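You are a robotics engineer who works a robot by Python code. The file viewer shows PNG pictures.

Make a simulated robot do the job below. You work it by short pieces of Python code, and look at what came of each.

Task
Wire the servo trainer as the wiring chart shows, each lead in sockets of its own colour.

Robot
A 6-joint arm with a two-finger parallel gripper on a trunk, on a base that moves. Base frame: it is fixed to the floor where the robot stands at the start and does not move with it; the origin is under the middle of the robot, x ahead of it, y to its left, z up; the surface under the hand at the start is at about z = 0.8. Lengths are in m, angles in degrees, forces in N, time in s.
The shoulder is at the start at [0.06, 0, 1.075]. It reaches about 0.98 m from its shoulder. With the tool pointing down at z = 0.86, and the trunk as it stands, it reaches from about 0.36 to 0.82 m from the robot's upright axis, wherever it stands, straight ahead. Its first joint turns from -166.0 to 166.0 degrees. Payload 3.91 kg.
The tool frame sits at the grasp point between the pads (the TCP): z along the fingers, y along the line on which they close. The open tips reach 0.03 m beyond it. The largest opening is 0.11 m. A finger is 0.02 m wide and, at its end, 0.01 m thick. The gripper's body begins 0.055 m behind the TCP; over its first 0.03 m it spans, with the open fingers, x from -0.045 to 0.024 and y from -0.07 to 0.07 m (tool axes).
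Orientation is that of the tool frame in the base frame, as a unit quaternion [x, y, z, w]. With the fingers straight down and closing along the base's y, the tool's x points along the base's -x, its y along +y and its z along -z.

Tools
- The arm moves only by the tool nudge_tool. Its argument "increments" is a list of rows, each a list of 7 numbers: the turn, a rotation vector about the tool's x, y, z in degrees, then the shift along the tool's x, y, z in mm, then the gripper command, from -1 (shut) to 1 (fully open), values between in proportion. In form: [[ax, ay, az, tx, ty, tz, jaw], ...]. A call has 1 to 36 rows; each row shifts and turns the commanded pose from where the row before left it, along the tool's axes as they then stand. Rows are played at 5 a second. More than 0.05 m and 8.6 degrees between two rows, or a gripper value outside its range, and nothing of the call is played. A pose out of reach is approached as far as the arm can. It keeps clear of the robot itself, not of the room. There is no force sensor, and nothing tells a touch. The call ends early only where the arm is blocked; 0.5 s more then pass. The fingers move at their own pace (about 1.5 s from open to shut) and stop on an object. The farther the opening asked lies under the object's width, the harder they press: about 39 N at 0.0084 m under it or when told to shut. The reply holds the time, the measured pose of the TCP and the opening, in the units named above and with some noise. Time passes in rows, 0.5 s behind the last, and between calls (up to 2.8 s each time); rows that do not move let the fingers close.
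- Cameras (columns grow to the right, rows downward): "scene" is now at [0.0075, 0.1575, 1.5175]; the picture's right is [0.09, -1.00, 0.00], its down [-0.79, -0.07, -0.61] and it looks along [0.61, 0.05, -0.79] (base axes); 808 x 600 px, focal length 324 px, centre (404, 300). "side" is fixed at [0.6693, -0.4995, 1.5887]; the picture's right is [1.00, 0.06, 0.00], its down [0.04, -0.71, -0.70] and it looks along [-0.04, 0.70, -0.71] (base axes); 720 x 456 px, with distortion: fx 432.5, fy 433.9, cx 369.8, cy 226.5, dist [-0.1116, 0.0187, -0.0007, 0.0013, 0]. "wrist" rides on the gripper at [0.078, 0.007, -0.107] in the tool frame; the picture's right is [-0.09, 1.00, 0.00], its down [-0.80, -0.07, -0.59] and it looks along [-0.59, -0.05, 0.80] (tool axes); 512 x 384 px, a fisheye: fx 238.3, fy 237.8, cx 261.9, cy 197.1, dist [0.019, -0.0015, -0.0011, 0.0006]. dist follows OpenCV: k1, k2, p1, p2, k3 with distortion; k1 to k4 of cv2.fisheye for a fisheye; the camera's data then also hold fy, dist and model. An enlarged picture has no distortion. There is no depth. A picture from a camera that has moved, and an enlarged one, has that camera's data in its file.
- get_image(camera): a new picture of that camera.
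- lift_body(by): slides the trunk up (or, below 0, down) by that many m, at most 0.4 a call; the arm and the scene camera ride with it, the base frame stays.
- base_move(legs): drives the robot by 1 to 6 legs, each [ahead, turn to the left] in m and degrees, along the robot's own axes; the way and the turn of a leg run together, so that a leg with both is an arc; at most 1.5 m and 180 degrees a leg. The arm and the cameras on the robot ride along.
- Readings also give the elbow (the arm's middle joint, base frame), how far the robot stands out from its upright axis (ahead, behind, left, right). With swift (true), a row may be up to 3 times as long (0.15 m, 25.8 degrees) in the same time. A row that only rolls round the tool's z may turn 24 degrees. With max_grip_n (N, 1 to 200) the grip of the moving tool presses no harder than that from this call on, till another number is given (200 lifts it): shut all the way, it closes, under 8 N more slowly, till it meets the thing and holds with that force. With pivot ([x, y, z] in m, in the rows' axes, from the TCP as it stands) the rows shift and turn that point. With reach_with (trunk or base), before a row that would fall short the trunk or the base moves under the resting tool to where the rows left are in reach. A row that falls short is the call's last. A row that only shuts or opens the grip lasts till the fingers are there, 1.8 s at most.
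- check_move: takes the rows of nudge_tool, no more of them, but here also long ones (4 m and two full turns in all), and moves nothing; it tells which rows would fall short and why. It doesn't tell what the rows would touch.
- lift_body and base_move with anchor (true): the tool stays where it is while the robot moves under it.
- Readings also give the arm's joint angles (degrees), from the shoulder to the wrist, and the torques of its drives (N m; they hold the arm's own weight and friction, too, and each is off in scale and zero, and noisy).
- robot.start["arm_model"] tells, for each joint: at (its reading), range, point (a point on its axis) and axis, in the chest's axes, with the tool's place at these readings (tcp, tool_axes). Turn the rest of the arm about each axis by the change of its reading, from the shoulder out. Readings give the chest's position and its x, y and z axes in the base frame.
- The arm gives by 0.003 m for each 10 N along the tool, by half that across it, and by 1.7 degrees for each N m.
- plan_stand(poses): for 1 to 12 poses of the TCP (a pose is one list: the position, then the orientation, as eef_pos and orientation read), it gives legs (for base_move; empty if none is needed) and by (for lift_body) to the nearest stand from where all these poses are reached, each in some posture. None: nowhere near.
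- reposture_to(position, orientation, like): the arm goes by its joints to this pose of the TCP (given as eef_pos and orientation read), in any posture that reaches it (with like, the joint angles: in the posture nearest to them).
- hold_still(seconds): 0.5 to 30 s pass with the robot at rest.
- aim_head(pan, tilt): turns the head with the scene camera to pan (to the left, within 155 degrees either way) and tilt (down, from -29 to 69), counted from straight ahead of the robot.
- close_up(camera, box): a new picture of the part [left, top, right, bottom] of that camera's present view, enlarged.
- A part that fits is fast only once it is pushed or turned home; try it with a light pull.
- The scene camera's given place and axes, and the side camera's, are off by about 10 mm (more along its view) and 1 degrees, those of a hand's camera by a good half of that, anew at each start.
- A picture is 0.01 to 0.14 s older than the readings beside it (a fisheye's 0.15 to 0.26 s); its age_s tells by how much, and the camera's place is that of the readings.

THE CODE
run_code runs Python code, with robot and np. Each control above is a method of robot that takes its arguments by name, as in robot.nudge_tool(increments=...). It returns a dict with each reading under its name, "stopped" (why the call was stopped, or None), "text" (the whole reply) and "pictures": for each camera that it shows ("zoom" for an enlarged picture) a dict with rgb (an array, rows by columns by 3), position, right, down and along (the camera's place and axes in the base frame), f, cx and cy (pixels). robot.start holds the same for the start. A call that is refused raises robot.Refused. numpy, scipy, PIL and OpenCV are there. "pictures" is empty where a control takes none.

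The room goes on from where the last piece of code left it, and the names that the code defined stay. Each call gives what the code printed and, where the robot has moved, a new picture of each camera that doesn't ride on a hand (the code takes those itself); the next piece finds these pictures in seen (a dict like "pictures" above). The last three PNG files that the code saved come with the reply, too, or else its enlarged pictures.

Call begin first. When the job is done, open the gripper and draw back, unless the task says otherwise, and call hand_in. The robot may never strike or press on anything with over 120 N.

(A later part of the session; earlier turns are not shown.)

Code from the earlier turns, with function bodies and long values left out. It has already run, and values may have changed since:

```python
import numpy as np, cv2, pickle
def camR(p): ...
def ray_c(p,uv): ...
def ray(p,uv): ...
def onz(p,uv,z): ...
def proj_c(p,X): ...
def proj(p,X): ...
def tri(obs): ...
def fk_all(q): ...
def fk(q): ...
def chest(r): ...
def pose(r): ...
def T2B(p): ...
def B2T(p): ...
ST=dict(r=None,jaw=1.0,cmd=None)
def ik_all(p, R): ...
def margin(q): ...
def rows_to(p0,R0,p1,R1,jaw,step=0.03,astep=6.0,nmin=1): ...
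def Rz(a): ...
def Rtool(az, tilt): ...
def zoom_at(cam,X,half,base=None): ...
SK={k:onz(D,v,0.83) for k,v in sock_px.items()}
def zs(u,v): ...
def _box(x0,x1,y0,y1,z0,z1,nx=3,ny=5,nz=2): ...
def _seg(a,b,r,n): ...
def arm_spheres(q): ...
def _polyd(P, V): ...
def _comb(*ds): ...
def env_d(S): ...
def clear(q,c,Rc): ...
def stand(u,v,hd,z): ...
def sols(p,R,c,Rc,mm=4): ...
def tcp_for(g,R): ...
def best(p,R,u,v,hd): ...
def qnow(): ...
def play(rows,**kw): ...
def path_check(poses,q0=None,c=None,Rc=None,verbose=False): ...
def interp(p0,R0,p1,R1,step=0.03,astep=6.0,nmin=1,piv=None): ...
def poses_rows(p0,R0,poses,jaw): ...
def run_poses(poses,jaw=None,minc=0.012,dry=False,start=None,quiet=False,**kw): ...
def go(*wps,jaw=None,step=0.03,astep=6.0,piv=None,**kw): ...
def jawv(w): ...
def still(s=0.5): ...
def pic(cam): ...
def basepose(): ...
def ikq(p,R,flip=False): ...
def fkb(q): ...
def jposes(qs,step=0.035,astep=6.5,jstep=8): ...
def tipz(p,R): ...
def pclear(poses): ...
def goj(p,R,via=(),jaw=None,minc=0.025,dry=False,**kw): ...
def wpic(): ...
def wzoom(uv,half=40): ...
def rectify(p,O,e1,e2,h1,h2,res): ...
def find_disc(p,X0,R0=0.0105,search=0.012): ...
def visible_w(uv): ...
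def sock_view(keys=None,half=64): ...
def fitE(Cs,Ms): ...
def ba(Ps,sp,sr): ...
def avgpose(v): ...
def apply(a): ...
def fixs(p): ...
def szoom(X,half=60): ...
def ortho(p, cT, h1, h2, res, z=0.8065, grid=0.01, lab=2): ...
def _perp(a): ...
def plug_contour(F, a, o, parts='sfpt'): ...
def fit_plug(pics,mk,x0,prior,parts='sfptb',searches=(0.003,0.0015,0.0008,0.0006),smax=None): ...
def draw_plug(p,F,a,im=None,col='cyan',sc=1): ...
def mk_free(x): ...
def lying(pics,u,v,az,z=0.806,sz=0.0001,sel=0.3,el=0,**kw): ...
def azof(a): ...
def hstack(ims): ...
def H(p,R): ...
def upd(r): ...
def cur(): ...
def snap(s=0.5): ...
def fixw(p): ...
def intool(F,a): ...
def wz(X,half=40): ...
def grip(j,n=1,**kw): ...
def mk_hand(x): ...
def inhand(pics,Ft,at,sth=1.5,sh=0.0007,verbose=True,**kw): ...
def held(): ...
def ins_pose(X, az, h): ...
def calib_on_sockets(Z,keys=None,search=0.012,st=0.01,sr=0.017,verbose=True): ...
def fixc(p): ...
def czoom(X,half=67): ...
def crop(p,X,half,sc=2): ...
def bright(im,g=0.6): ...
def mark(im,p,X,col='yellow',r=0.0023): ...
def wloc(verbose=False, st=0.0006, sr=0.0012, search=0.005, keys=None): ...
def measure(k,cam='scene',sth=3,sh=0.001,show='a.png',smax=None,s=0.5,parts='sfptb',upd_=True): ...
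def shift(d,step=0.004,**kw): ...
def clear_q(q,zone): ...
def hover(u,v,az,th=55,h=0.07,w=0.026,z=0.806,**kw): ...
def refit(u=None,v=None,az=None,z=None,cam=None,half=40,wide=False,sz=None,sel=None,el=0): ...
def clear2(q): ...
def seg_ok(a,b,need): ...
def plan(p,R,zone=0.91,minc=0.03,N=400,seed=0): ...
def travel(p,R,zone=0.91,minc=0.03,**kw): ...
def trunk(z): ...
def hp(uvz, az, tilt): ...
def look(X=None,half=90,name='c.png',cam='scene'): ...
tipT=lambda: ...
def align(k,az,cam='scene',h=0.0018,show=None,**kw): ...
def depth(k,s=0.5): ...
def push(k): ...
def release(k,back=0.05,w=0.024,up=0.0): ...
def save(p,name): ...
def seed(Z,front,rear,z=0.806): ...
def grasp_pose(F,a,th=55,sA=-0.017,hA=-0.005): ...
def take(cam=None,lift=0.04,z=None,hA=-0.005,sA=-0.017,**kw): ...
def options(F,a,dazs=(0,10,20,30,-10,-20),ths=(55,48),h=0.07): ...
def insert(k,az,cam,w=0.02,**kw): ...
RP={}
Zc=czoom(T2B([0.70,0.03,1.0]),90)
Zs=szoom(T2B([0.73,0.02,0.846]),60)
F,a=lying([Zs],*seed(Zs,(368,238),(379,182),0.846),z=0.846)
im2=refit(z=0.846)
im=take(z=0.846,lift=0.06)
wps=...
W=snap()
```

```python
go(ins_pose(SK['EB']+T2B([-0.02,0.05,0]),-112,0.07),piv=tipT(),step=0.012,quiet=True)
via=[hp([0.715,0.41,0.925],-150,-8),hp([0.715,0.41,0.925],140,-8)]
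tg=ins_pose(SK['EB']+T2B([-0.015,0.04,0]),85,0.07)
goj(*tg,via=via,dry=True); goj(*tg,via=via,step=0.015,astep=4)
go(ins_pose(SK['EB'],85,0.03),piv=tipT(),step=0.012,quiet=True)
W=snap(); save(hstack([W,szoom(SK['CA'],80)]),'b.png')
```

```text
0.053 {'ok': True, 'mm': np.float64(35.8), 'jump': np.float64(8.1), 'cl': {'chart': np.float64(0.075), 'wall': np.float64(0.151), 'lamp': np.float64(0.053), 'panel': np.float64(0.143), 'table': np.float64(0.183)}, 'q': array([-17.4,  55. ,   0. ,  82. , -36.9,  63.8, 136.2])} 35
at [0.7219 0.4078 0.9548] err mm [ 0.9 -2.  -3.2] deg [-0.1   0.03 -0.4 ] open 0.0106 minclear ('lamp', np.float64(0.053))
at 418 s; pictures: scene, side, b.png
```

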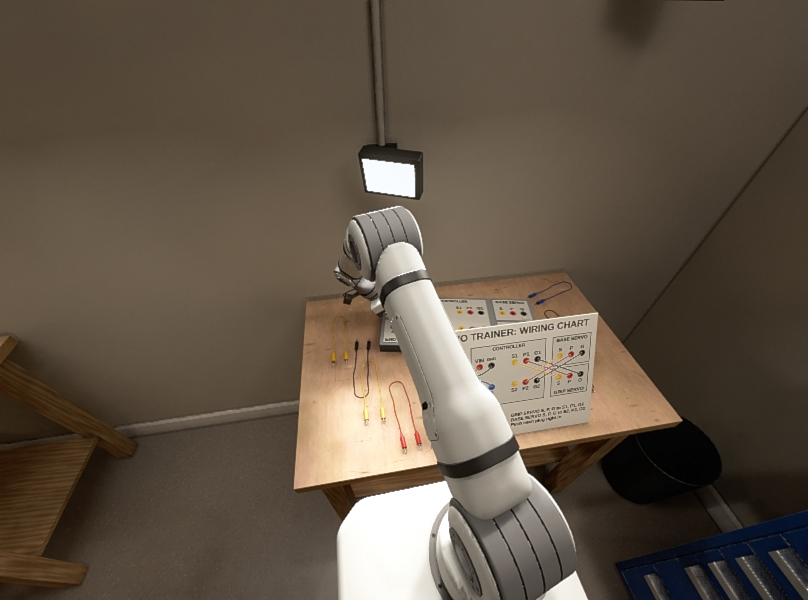

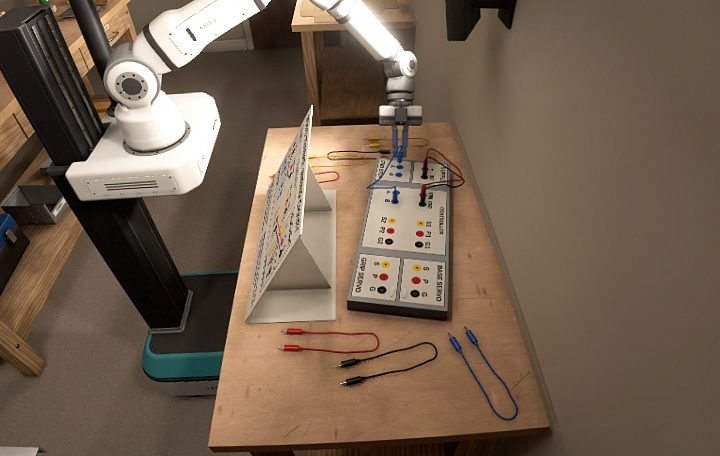

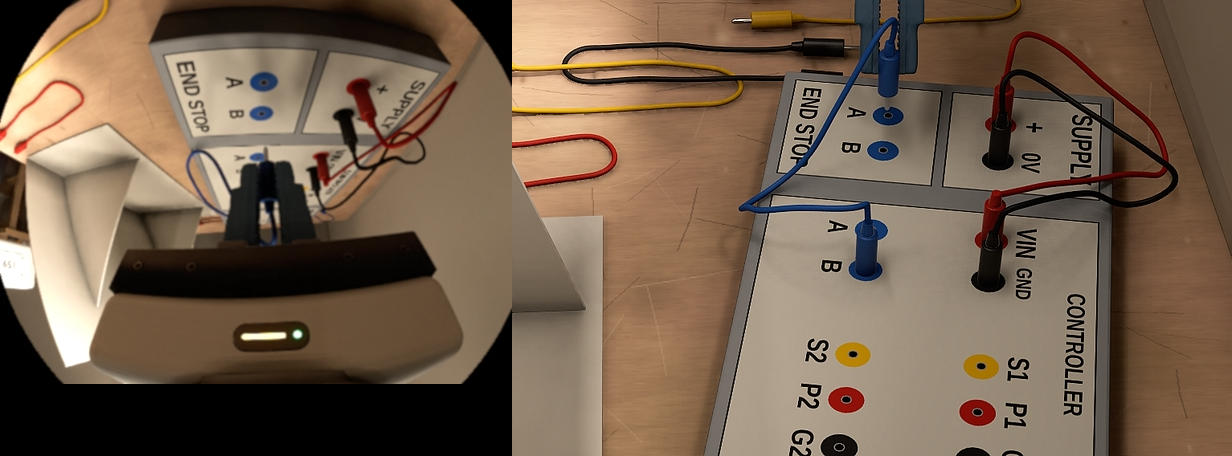

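```python
insert('EB',85,'side')
F,a=RP['bluF1']
def top_pose(F,a,az,tilt=0,s=-0.014,zc=0.8012):
    # fingers' lowest corner at zc, middle of the tips over the plug's body
    R=Rtool(az,tilt); G=F+a*s; low=min((R@[x,0,0.03])[2] for x in (-0.01,0.01))
    p=G-R@[0,0,0.027]; p[2]=zc-low
    return p,R
c,Rc=chest(ST['r'])
for nm in ('bluF1','bluF2'):
  F,a=RP[nm]
  for az,t in [(109,0),(109,-20),(109,-35),(109,-45),(125,-30),(125,-45),(-71,20),(-71,40),(-55,40)]:
    p,R=top_pose(F,a,az,t); q=ikq(p,R); print(nm,az,t,None if q is None else (q.round(),{k:int(v*1000) for k,v in clear(q,c,Rc).items()}))
```

```text
inhand F [ 3.35 -0.02 39.52] tip [11.75  0.08 50.72] th 53.1 psi 0.4 q 0.73
  tip-socket mm [-0.91  1.47 13.76] lean deg [0.7 1.2] n 4 4
inhand F [ 3.26  0.18 39.65] tip [11.64  0.19 50.86] th 53.2 psi 0.0 q 0.74
  tip-socket mm [ 0.14 -0.29  4.99] lean deg [ 0.1 -0.1] n 3 4
inhand F [ 3.49  0.14 39.7 ] tip [12.04  0.12 50.78] th 52.3 psi -0.1 q 0.79
  tip-socket mm [-0.58  0.25  2.07] lean deg [0.  0.8] n 3 4
  tip mm [ 0.12 -0.01 -4.71] n 3 rear slip -0.2 tq -32.79 open 0.0106
  tip mm [  0.16   0.29 -13.9 ] n 1 rear slip -0.1 tq -26.52 open 0.0106
  tip mm [  0.07   0.17 -14.02] n 2 rear slip -0.1 tq -23.48 open 0.0106
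  tip mm [  0.08   0.24 -13.98] n 2 rear slip -0.1 tq -36.56 open 0.0106
depths mm [ 4.5 13.8 13.9 13.9]
bluF1 109 0 None
bluF1 109 -20 (array([ 33.,  91.,   0.,  20., -15.,  54.,  46.]), {'chart': -15, 'wall': 88, 'lamp': 274, 'panel': 36, 'table': 76})
bluF1 109 -35 (array([ 31.,  81.,   0.,  47., -45.,  32.,  75.]), {'chart': 34, 'wall': 95, 'lamp': 246, 'panel': 17, 'table': 57})
bluF1 109 -45 (array([ 29.,  80.,   0.,  54., -73.,  30., 103.]), {'chart': 32, 'wall': 99, 'lamp': 234, 'panel': -8, 'table': 31})
bluF1 125 -30 (array([ 34.,  79.,   0.,  50., -26.,  25.,  43.]), {'chart': 39, 'wall': 107, 'lamp': 271, 'panel': 27, 'table': 67})
bluF1 125 -45 (array([ 32.,  76.,   0.,  63., -96.,  17., 113.]), {'chart': 35, 'wall': 118, 'lamp': 261, 'panel': -8, 'table': 31})
bluF1 -71 20 (array([  33.,   91.,    0.,   20.,  -15.,   54., -134.]), {'chart': -15, 'wall': 88, 'lamp': 274, 'panel': 31, 'table': 71})
bluF1 -71 40 (array([ 30.,  80.,   0.,  51., -59.,  30., -91.]), {'chart': 34, 'wall': 97, 'lamp': 239, 'panel': 6, 'table': 46})
bluF1 -55 40 (array([ 33.,  77.,   0.,  59., -67.,  16., -95.]), {'chart': 39, 'wall': 115, 'lamp': 264, 'panel': 6, 'table': 46})
bluF2 109 0 None
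bluF2 109 -20 None
bluF2 109 -35 (array([ 28.,  88.,   0.,  32., -38.,  40.,  69.]), {'chart': 2, 'wall': 59, 'lamp': 231, 'panel': 17, 'table': 57})
bluF2 109 -45 (array([ 27.,  85.,   0.,  42., -62.,  34.,  93.]), {'chart': 14, 'wall': 63, 'lamp': 218, 'panel': -8, 'table': 31})
bluF2 125 -30 (array([ 31.,  85.,   0.,  37., -23.,  32.,  41.]), {'chart': 21, 'wall': 71, 'lamp': 252, 'panel': 27, 'table': 67})
bluF2 125 -45 (array([ 30.,  80.,   0.,  54., -78.,  18.,  96.]), {'chart': 30, 'wall': 83, 'lamp': 241, 'panel': -8, 'table': 31})
bluF2 -71 20 None
bluF2 -71 40 (array([ 28.,  86.,   0.,  38., -50.,  36., -99.]), {'chart': 11, 'wall': 61, 'lamp': 224, 'panel': 6, 'table': 46})
bluF2 -55 40 (array([  30.,   81.,    0.,   50.,  -54.,   20., -108.]), {'chart': 32, 'wall': 79, 'lamp': 244, 'panel': 6, 'table': 46})
at 432 s; pictures: scene, side, a.png, b.png
```

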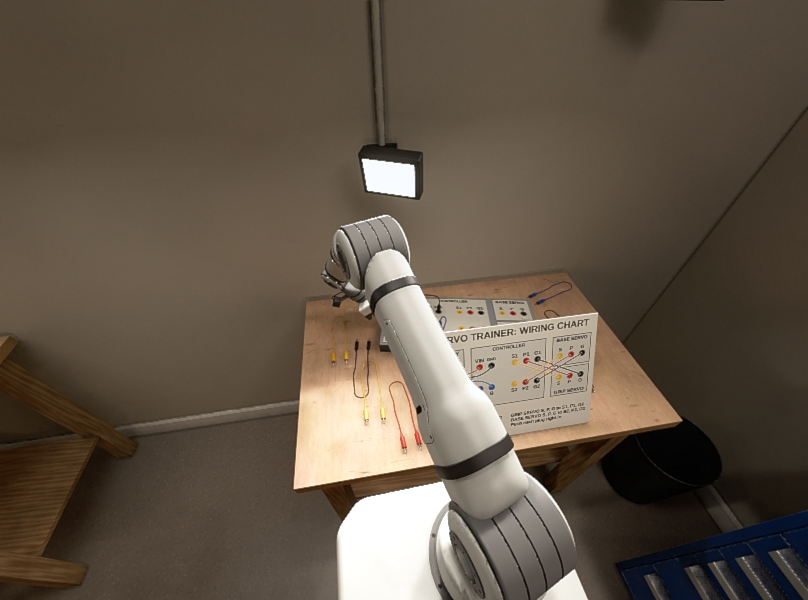

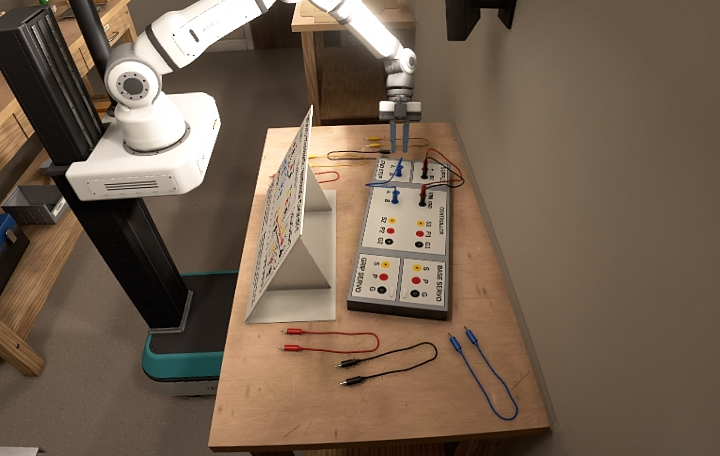

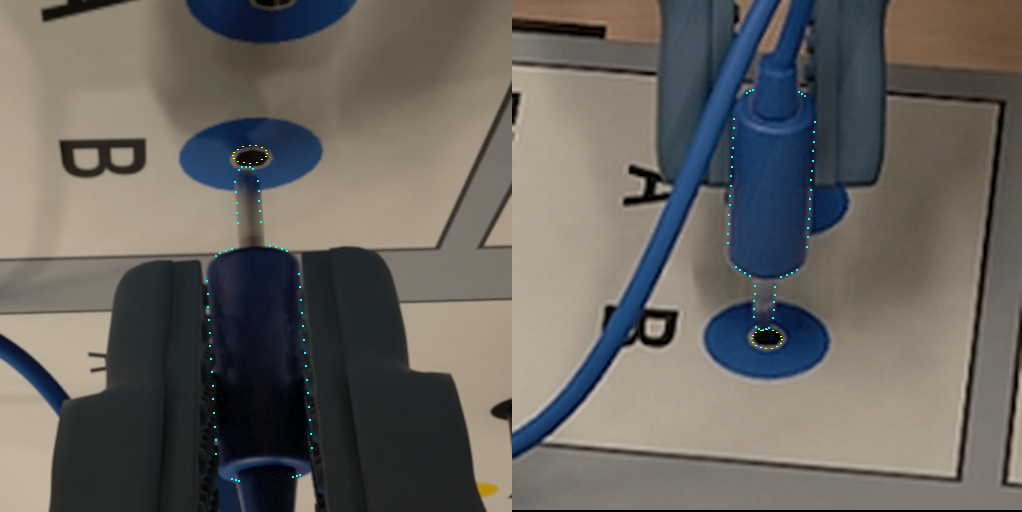

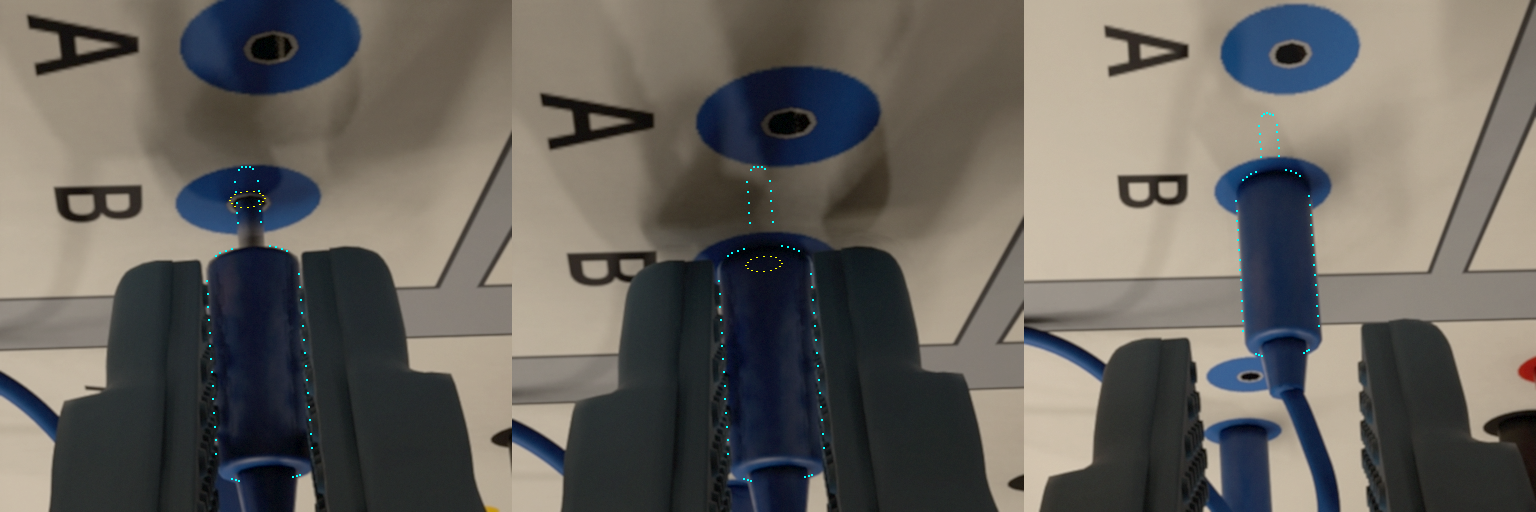

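```python
def park():
    b,h=basepose(); travel(T2B([b[0]+0.40,b[1],1.26]),Rtool(180+h,0),zone=0.93)
def shift_base(v,u=0.075):
    b,h=basepose()
    def mv(legs):
        r=upd(robot.base_move(legs=legs)); print(r['stopped'],basepose())
        if r['stopped']: raise RuntimeError(r['text'])
    mv([[float(-0.02-b[0]),0]])
    b,h=basepose(); mv([[0,float(90-h)]])
    b,h=basepose(); mv([[float(v-b[1]),0]])
    b,h=basepose(); mv([[0,float(-h)]])
    b,h=basepose(); mv([[float(u-b[0]),0]])
shift([0,0,0.04],step=0.02); park(); shift_base(0.11)
robot.aim_head(pan=0,tilt=48);
```

```text
end clearances [ 0.151  0.132  0.048  0.061  0.101 -0.029] [0.151 0.433 0.298 0.412 0.355 0.335]
at [0.4739 0.3299 1.2628] err mm [ 2.6 -0.8  2.8] deg [ 0.33  0.14 -0.04] open 0.0195 minclear ('lamp', np.float64(0.039))
None (array([-0.019 ,  0.3284,  1.1725]), np.float64(0.7627077852230197))
None (array([-0.0121,  0.3299,  1.1733]), np.float64(89.53251461513847))
None (array([-0.0157,  0.1052,  1.1716]), np.float64(89.34775249367857))
None (array([-0.0139,  0.1191,  1.1716]), np.float64(1.1443485918287948))
None (array([0.0728, 0.1177, 1.1716]), np.float64(0.6646499076514121))
at 453 s; pictures: scene, side
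```

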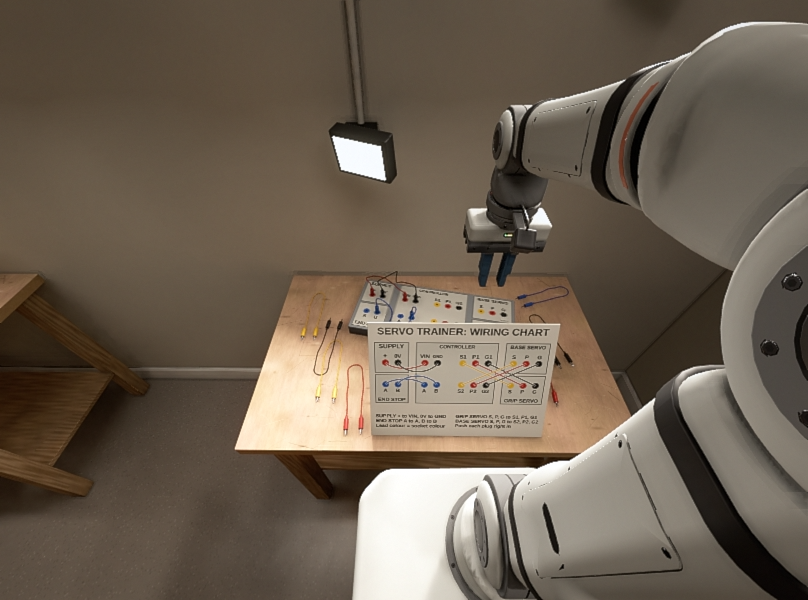

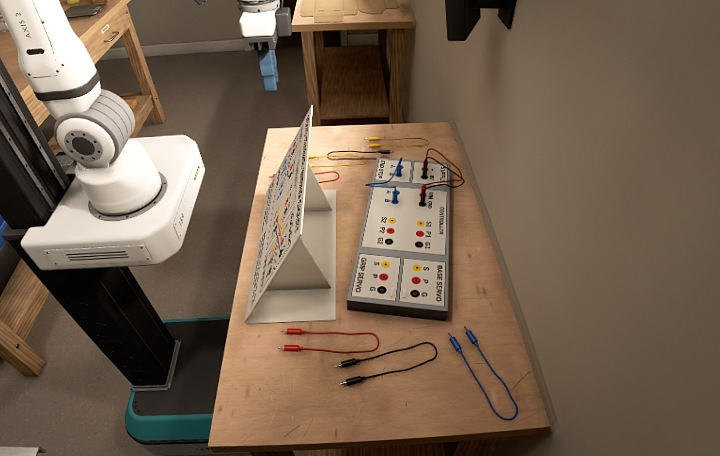

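```python
lib15=r'''
def top_pose(F,a,az,tilt=0,s=-0.014,zc=None):
    if zc is None: zc=F[2]-0.0045
    R=Rtool(az,tilt); G=F+a*s; low=min((R@[x,0,0.03])[2] for x in (-0.01,0.01))
    p=G-R@[0,0,0.027]; p[2]=zc-low
    return p,R
def top_take(F,a,az,tilt=0,w=0.026,z=0.806,zone=0.93):
    p,R=top_pose(F,a,az,tilt); travel(p+[0,0,0.06],R,jaw=jawv(w),zone=zone)
    go((p+[0,0,0.025],R),step=0.015,quiet=True); snap(); ST['F'],ST['a']=F,a; im=refit(z=z); F2,a2=ST['F'],ST['a']
    if np.linalg.norm(F2-F)>0.005: save(im,'a.png'); raise RuntimeError('fit moved')
    p,R=top_pose(F2,a2,az,tilt); go((p+[0,0,0.012],R),(p,R),step=0.005,quiet=True,minc=0.008)
    r=grip(-1); print('opening',r['opening'])
    if not 0.009<r['opening']<0.0135: save(im,'a.png'); raise RuntimeError('bad grip')
    at=R.T@a2; at[1]=0; at/=np.linalg.norm(at); G=R.T@(F2-a2*0.014-p); G[1]=0
    ST['Ft'],ST['at']=G+at*0.014,at; ST['tilt']=tilt
    return im
def let_go(w=0.024,up=0.05):
    grip(jawv(w)); shift([0,0,up],step=0.012)
def opt_at(u,v,az,z=0.806,dazs=(0,),ths=(55,)):
    print((u,v,az),end=' '); options(*mk_free(np.array([u,v,z,np.radians(az)/20,0])),dazs=dazs,ths=ths)
'''
open('lib15.py','w').write(lib15); exec(lib15)
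travel(T2B([0.74,0.02,0.98]),Rtool(130,0),zone=0.93); snap(); wloc(verbose=True,search=0.012,st=0.004,sr=0.004)
opt_at(0.795,-0.185,45); opt_at(0.79,-0.19,35)
F,a=RP['blkR2']; options(F,a,dazs=(-10,-20,-30),ths=(55,48))
F,a=RP['redR2']; options(F,a,dazs=(-10,-20,-30),ths=(55,48))
F,a=RP['bluF1']; p,R=top_pose(F,a,109); print(ikq(p,R),clear(ikq(p,R),*chest(ST['r'])))
```

```text
end clearances [0.153 0.431 0.321 0.396 0.353 0.314] [ 0.14   0.139  0.206  0.084  0.124 -0.006]
at [0.7386 0.0216 0.9771] err mm [-1.4  1.6 -2.9] deg [0.17 0.43 0.02] open 0.0195 minclear ('chart', np.float64(0.129))
cal on ['S1', 'P1', 'G1', 'BS', 'BP', 'BG', 'P2', 'G2', 'GS', 'GP', 'GG'] shift mm [-0.4  0.5  0. ] dt [ 0.2  0.  -0.5] rms 0.39
(0.795, -0.185, 45) 55 0 [42. 83.  0. 54. 67. 63. 51.] mm 35 {'chart': 70, 'wall': 151, 'lamp': 498, 'panel': 104, 'table': 22}
(0.79, -0.19, 35) 55 0 [42. 78.  0. 66. 77. 55. 45.] mm 40 {'chart': 80, 'wall': 173, 'lamp': 499, 'panel': 94, 'table': 22}
55 -10 [ 27.  91.   0.  35. -24. 104. -24.] mm 11 {'chart': -21, 'wall': 122, 'lamp': 393, 'panel': 58, 'table': 22}
55 -20 [ 30.  97.   0.  21. -19. 113. -21.] mm 2 {'chart': -47, 'wall': 121, 'lamp': 420, 'panel': 72, 'table': 22}
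55 -30 none
48 -10 [ 28.  83.   0.  47. -22.  93. -22.] mm 21 {'chart': 21, 'wall': 140, 'lamp': 392, 'panel': 63, 'table': 33}
48 -20 [ 30.  86.   0.  41. -16.  98. -18.] mm 16 {'chart': 8, 'wall': 139, 'lamp': 413, 'panel': 74, 'table': 33}
48 -30 [ 32.  89.   0.  35. -11. 103. -12.] mm 12 {'chart': 1, 'wall': 144, 'lamp': 432, 'panel': 86, 'table': 33}
55 -10 [ 32.  73.   0.  79. -12.  83.  -7.] mm 29 {'chart': 1, 'wall': 247, 'lamp': 419, 'panel': 36, 'table': 22}
55 -20 [35. 74.  0. 77. -7. 84. -4.] mm 28 {'chart': 14, 'wall': 256, 'lamp': 445, 'panel': 51, 'table': 22}
55 -30 [38. 74.  0. 76. -1. 85. -1.] mm 27 {'chart': 28, 'wall': 271, 'lamp': 468, 'panel': 64, 'table': 22}
48 -10 [ 32.  69.   0.  85. -12.  74.  -7.] mm 38 {'chart': -1, 'wall': 265, 'lamp': 423, 'panel': 38, 'table': 33}
48 -20 [35. 69.  0. 84. -6. 75. -4.] mm 36 {'chart': 10, 'wall': 273, 'lamp': 446, 'panel': 50, 'table': 33}
48 -30 [38. 70.  0. 83. -1. 76. -1.] mm 36 {'chart': 22, 'wall': 286, 'lamp': 469, 'panel': 65, 'table': 33}
[22.8281 76.2491  0.     50.9517  0.0028 52.7939 48.8369] {'chart': np.float64(0.07706940101788234), 'wall': np.float64(0.07855268589105979), 'lamp': np.float64(0.34052172693390304), 'panel': np.float64(0.054524811387928966), 'table': np.float64(0.08642967130739154)}
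at 457 s; pictures: scene, side, 883_zoom.png
```

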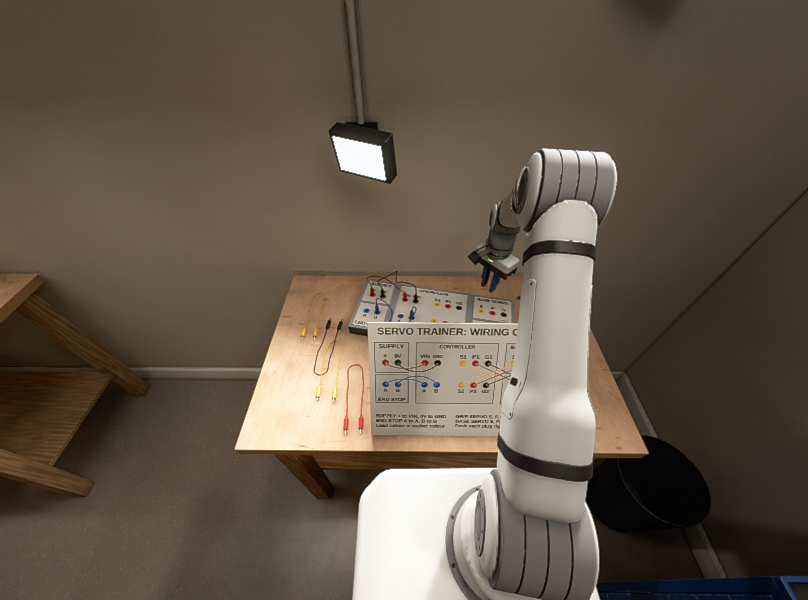

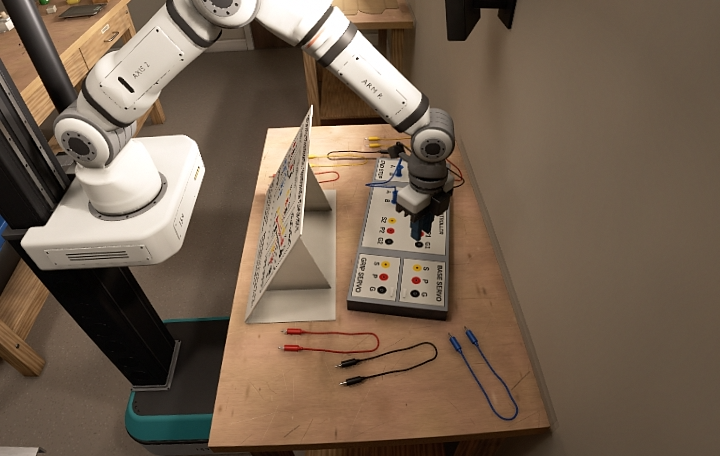

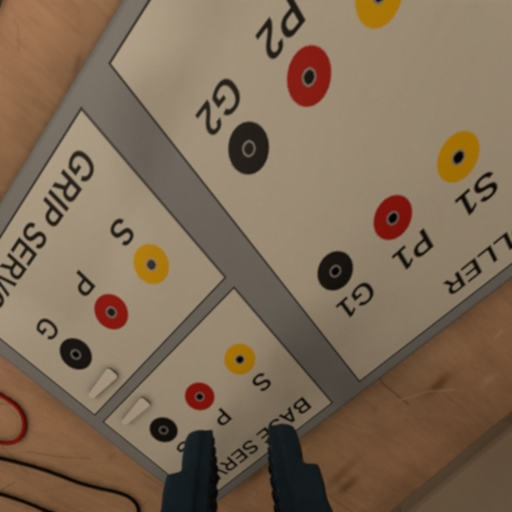

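```python
F,a=RP['bluF1']; im=top_take(F,a,109); save(im,'a.png')
shift([0,0,0.012]); go(hp([0.79,-0.19,0.818],40,0),piv=ST['Ft'],step=0.008,astep=4); go(hp([0.79,-0.19,0.8068],40,0),step=0.004,quiet=True)
let_go(); snap(); Zs=szoom(T2B([0.78,-0.19,0.806]),70); save(Zs,'b.png')
```

```text
end clearances [ 0.139  0.14   0.205  0.081  0.121 -0.009] [0.12  0.079 0.341 0.036 0.035 0.033]
at [ 0.7953 -0.1488  0.8941] err mm [-0.3  2.2  2.6] deg [-0.1   0.06  0.11] open 0.0256 minclear ('wall', np.float64(0.076))
plug [ 0.7921 -0.1379  0.8061] az 109.2 el -0.1 q 0.82
opening 0.0108
at [ 0.7802 -0.199   0.8431] err mm [ 0.9  0.  -0.4] deg [0.11 0.05 0.07] open 0.0108 minclear ('panel', np.float64(0.064))
at 472 s; pictures: scene, side, a.png, b.png
```

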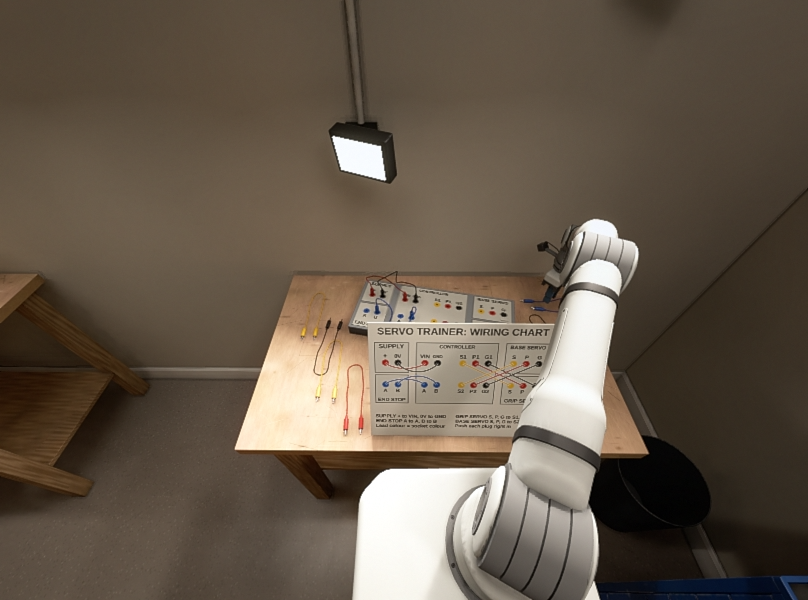

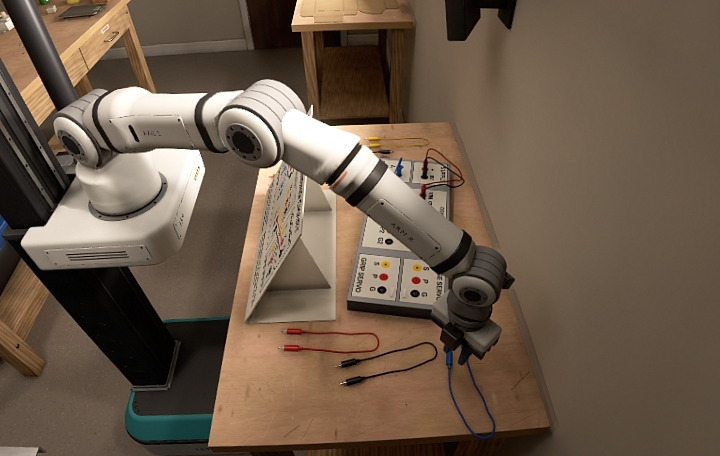

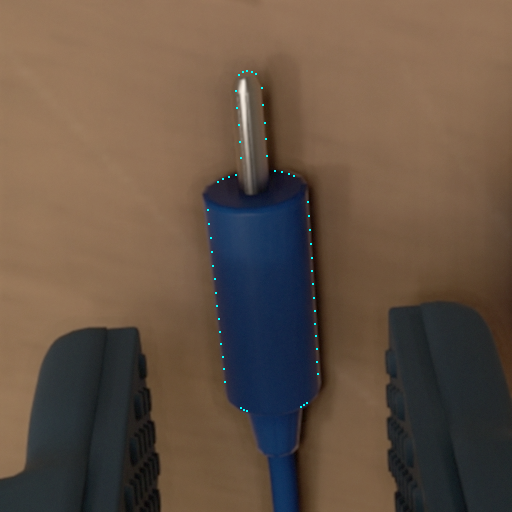

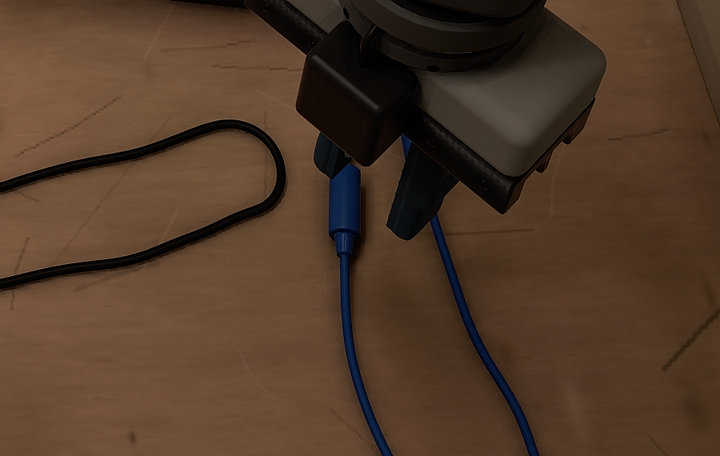

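```python
F,a=lying([Zs],*seed(Zs,(345,172),(345,228)))
options(F,a,dazs=(-15,-22,-28),ths=(55,50))
ST['daz']=-22
shift([0,0,0.02],step=0.02)
im=hover(*B2T(F)[:2],azof(a),th=53,w=0.03,zone=0.90); im2=refit()
save(hstack([im,im2]),'a.png'); print(qnow())
```

```text
plug [ 0.7802 -0.1679  0.806 ] az 79.1 el 0.0 q 0.95
55 -15 [41. 95.  0. 25. 53. 83. 57.] mm 23 {'chart': 32, 'wall': 130, 'lamp': 501, 'panel': 121, 'table': 22}
55 -22 [41. 88.  0. 42. 58. 74. 53.] mm 30 {'chart': 50, 'wall': 139, 'lamp': 496, 'panel': 111, 'table': 22}
55 -28 [41. 84.  0. 51. 63. 67. 50.] mm 34 {'chart': 63, 'wall': 148, 'lamp': 495, 'panel': 103, 'table': 22}
50 -15 [40. 91.  0. 33. 50. 78. 56.] mm 27 {'chart': 35, 'wall': 127, 'lamp': 489, 'panel': 116, 'table': 30}
50 -22 [40. 85.  0. 45. 54. 70. 54.] mm 33 {'chart': 54, 'wall': 136, 'lamp': 487, 'panel': 107, 'table': 30}
50 -28 [40. 82.  0. 53. 59. 63. 53.] mm 36 {'chart': 67, 'wall': 144, 'lamp': 487, 'panel': 99, 'table': 30}
at [ 0.7676 -0.1984  0.8952] err mm [ 0.3  1.3 -1.8] deg [ 0.08  0.   -0.19] open 0.03 minclear ('wall', np.float64(0.088))
plug [ 0.7809 -0.168   0.806 ] az 78.0 el -0.4 q 0.95
[40.6 77.   0.  52.2 56.4 72.2 53.6]
at 476 s; pictures: scene, side, a.png
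```

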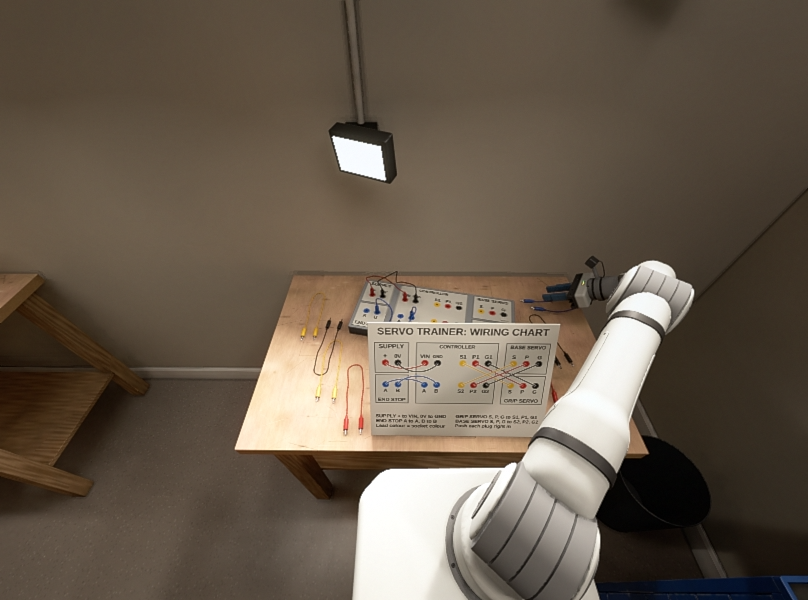

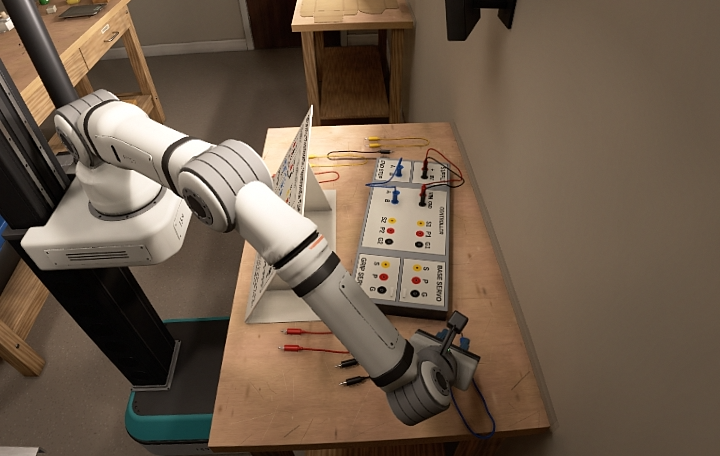

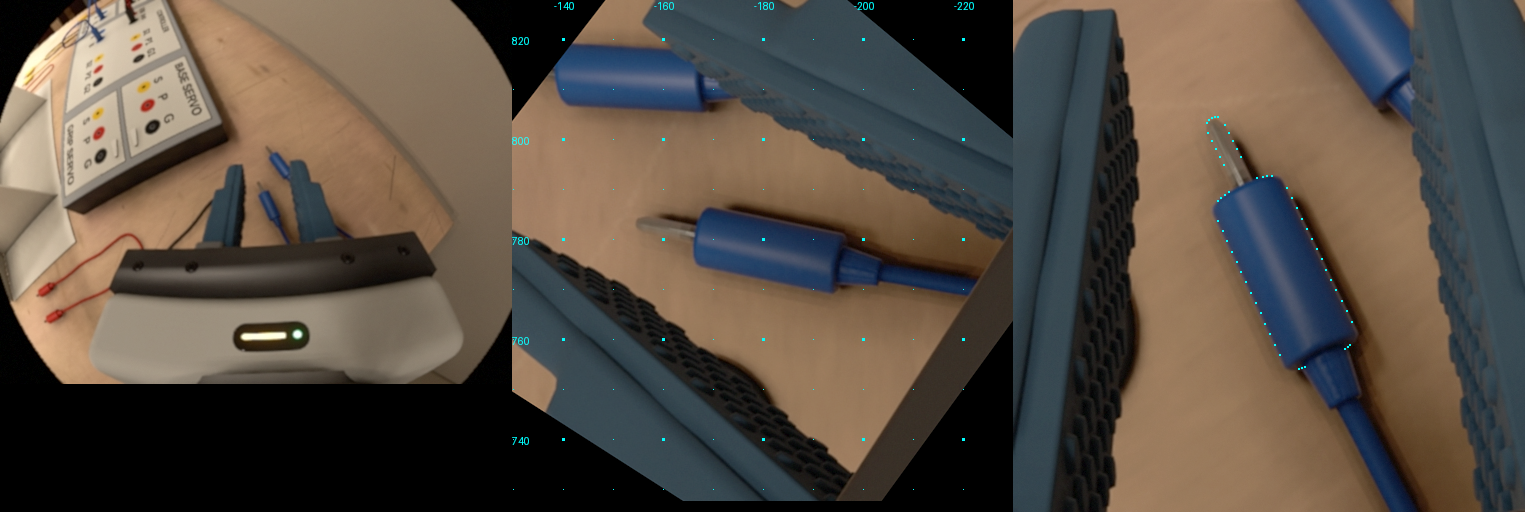

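```python
grip(jawv(0.027))
im=take(lift=0.06); save(im,'a.png')
wps=[hp([0.78,-0.15,1.05],45,53),hp([0.77,-0.12,1.27],40,50),hp([0.74,0.0,1.27],60,35)]
go(*wps,piv=ST['Ft'],dry=True)
go(*wps,piv=ST['Ft'],step=0.016,minc=0.025)
tg=hp([0.67,0.05,1.25],165,5)
goj(*tg,dry=True); goj(*tg,step=0.015,astep=4); still(4)
def hang_view(X=(0.70,0.03,0.98),name='b.png'):
    global Zs,Zc
    Zs=szoom(T2B(X),150); Zc=czoom(T2B(X),90); save(hstack([Zs,Zc]),name); print('held',B2T(held()[0]))
hang_view()
```

```text
plug [ 0.7805 -0.1676  0.806 ] az 77.5 el -0.4 q 0.72
opening 0.0104
inhand F [ 5.39  0.38 42.47] tip [13.61  0.91 53.79] th 54.0 psi 2.1 q 0.84
{'ok': True, 'mm': np.float64(37.8), 'jump': np.float64(4.9), 'cl': {'chart': np.float64(0.114), 'wall': np.float64(0.143), 'lamp': np.float64(0.297), 'panel': np.float64(0.15), 'table': np.float64(0.112)}, 'q': array([25.4, 27.3,  0. , 74.7, 35.9, 77.2, 87.3])}
at [ 0.7252 -0.025   1.3014] err mm [-0.1 -0.3 -0.3] deg [ 0.01 -0.07  0.02] open 0.0104 minclear ('table', np.float64(0.101))
0.165 {'ok': True, 'mm': np.float64(29.9), 'jump': np.float64(4.8), 'cl': {'chart': np.float64(0.277), 'wall': np.float64(0.169), 'lamp': np.float64(0.192), 'panel': np.float64(0.48), 'table': np.float64(0.353)}, 'q': array([ 8.3, 23.9,  0. , 75.9,  0.6, 85.1,  7.2])} 17
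at [0.6789 0.049  1.2925] err mm [0.2 1.7 0.7] deg [0.13 0.27 0.02] open 0.0104 minclear ('wall', np.float64(0.168))
held [0.6698 0.0516 1.251 ]
at 502 s; pictures: scene, side, a.png, b.png
```

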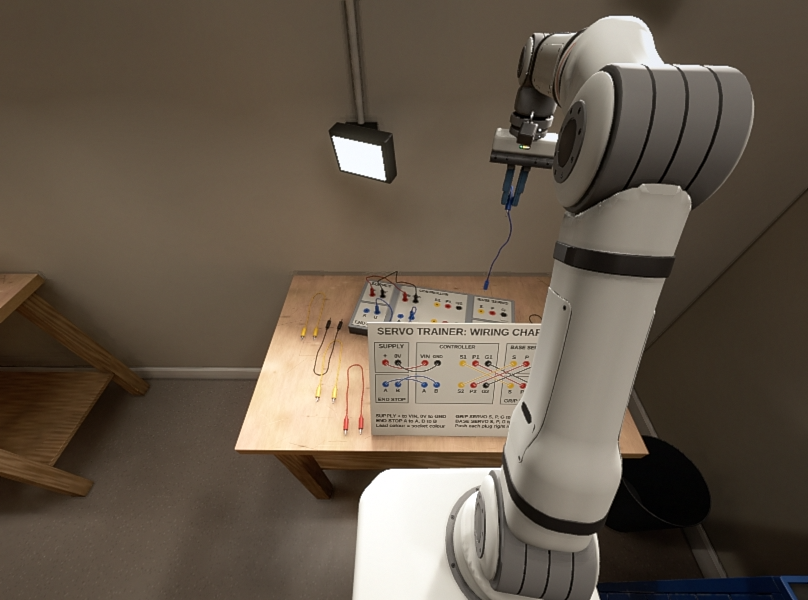

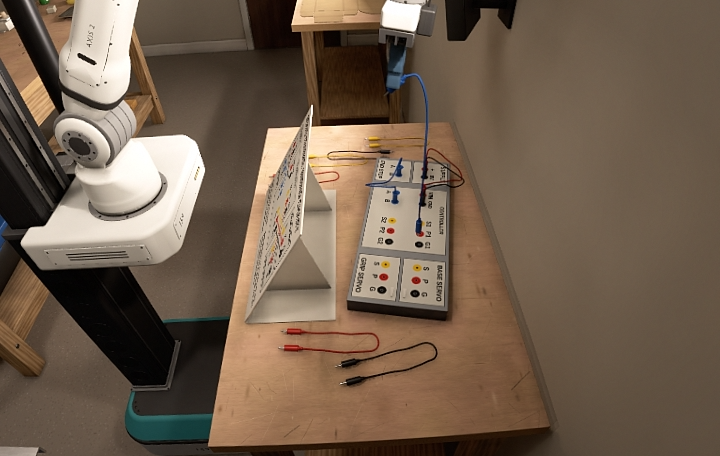

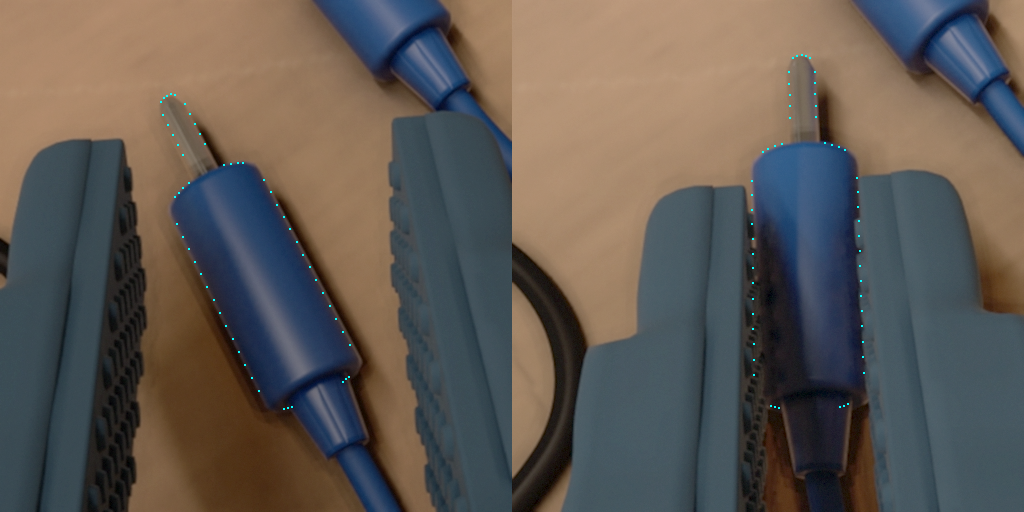

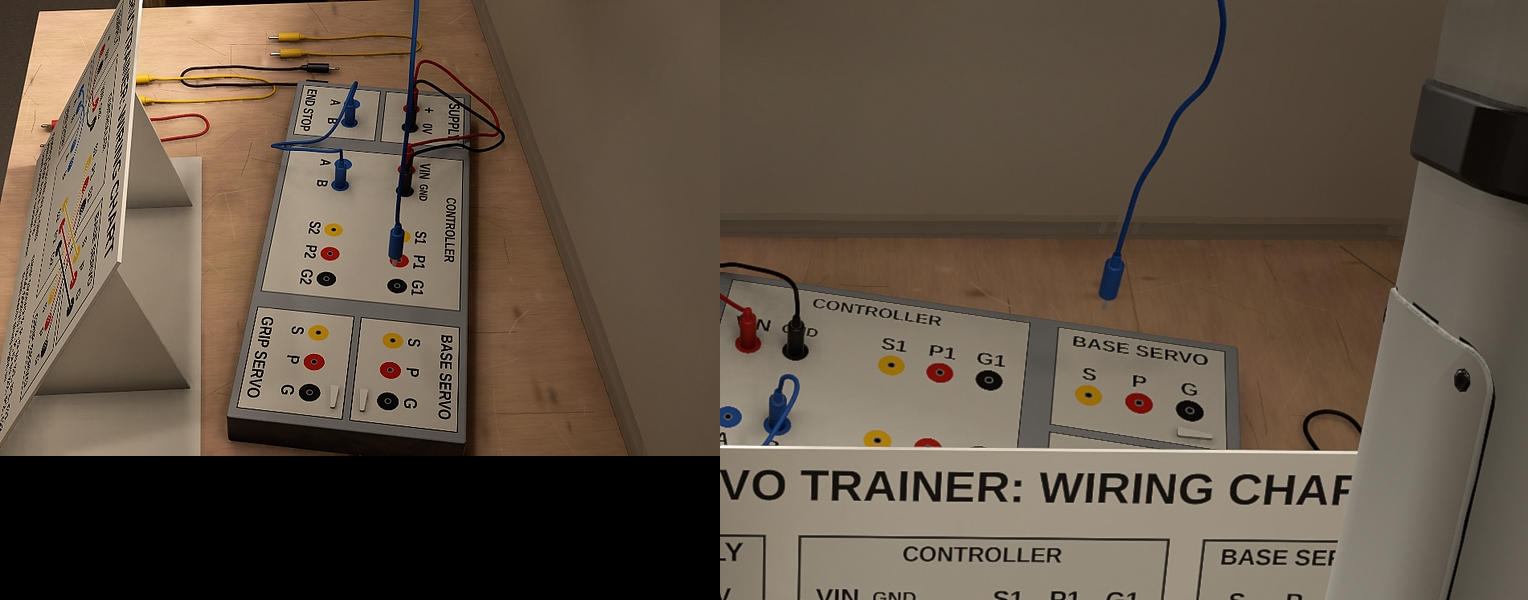

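```python
X,res=tri([(Zc,(1104-720,310)),(Zs,(395,267))]); print(B2T(X),res)
d=np.array([0.703,-0.005,0.84])-B2T(X); h0=B2T(held()[0])+d; print(h0)
wps=[hp(h0,165,5),hp(h0+[0.015,0.10,-0.025],155,0),hp([0.685,0.21,1.06],130,-10),hp([0.705,0.28,0.98],105,-25),ins_pose(SK['CA']+T2B([0,0.02,0]),98,0.09),ins_pose(SK['CA'],98,0.06)]
go(*wps,piv=ST['Ft'],dry=True)
go(*wps,piv=ST['Ft'],step=0.012,astep=4,minc=0.025)
W=snap(); Zs=szoom(T2B([0.70,0.15,0.87]),110); save(hstack([W,Zs]),'b.png')
```

```text
[0.7353 0.0285 0.9326] [0.0004, 0.0004]
[0.6374 0.0181 1.1584]
{'ok': True, 'mm': np.float64(33.6), 'jump': np.float64(11.1), 'cl': {'chart': np.float64(0.093), 'wall': np.float64(0.162), 'lamp': np.float64(0.062), 'panel': np.float64(0.135), 'table': np.float64(0.175)}, 'q': array([-26.9,  57.4,   0. ,  78.3, -37.5,  64.5, 131.9])}
at [0.7165 0.2938 0.949 ] err mm [-0.5 -2.6 -2.4] deg [-0.12 -0.37  0.  ] open 0.0104 minclear ('lamp', np.float64(0.062))
at 515 s; pictures: scene, side, b.png
```

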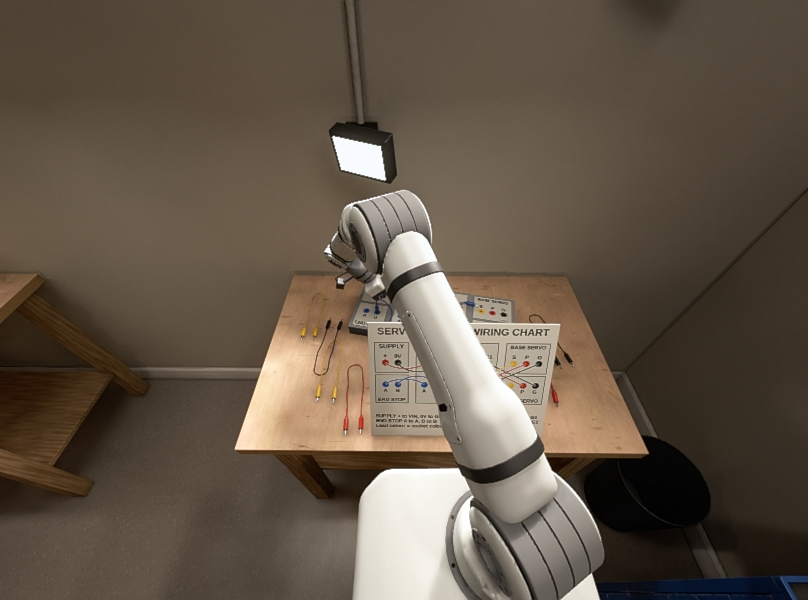

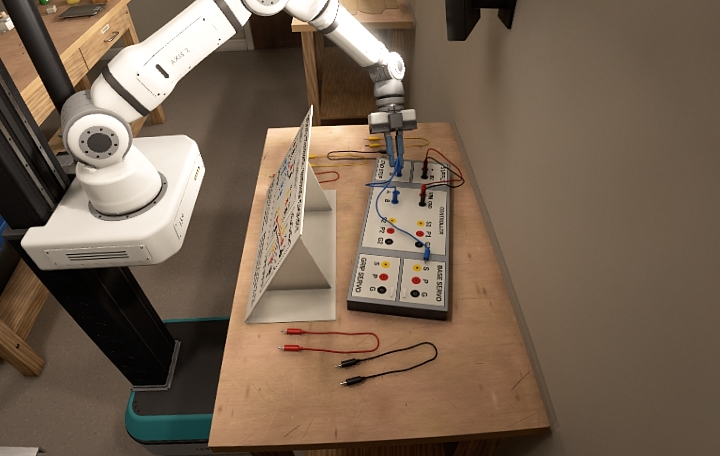

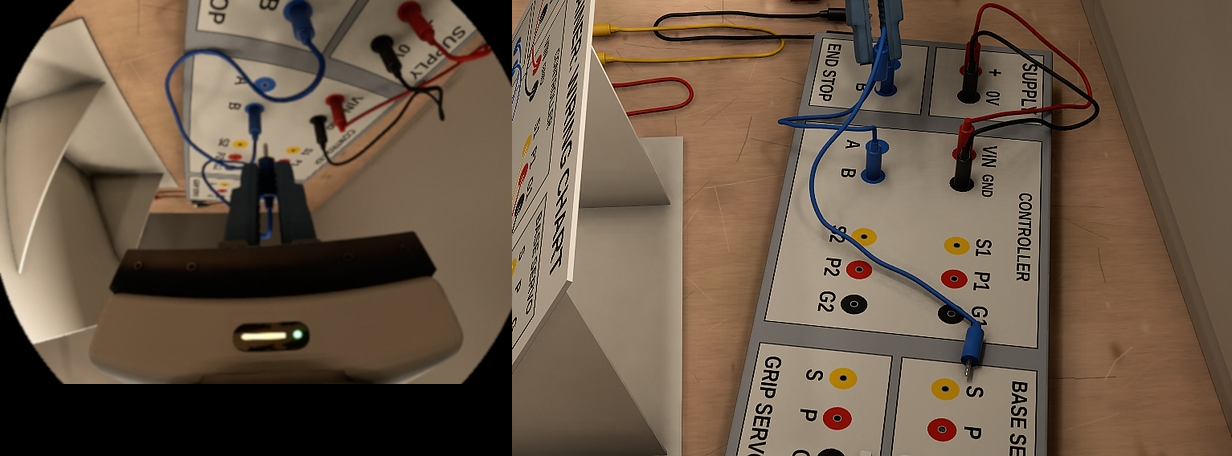

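```python
go(ins_pose(SK['CA'],98,0.015),piv=tipT(),step=0.008,astep=3,quiet=True)
e=measure('CA',cam='side',sth=5); save(hstack([wpic(),szoom(SK['CA'],60)]),'b.png')
```

```text
inhand F [ 5.35  0.01 41.84] tip [13.82  0.13 52.99] th 52.8 psi 0.5 q 0.72
  tip-socket mm [-0.99  1.52 16.77] lean deg [-0.6  1.4] n 2 5
at 520 s; pictures: scene, side, a.png, b.png
```

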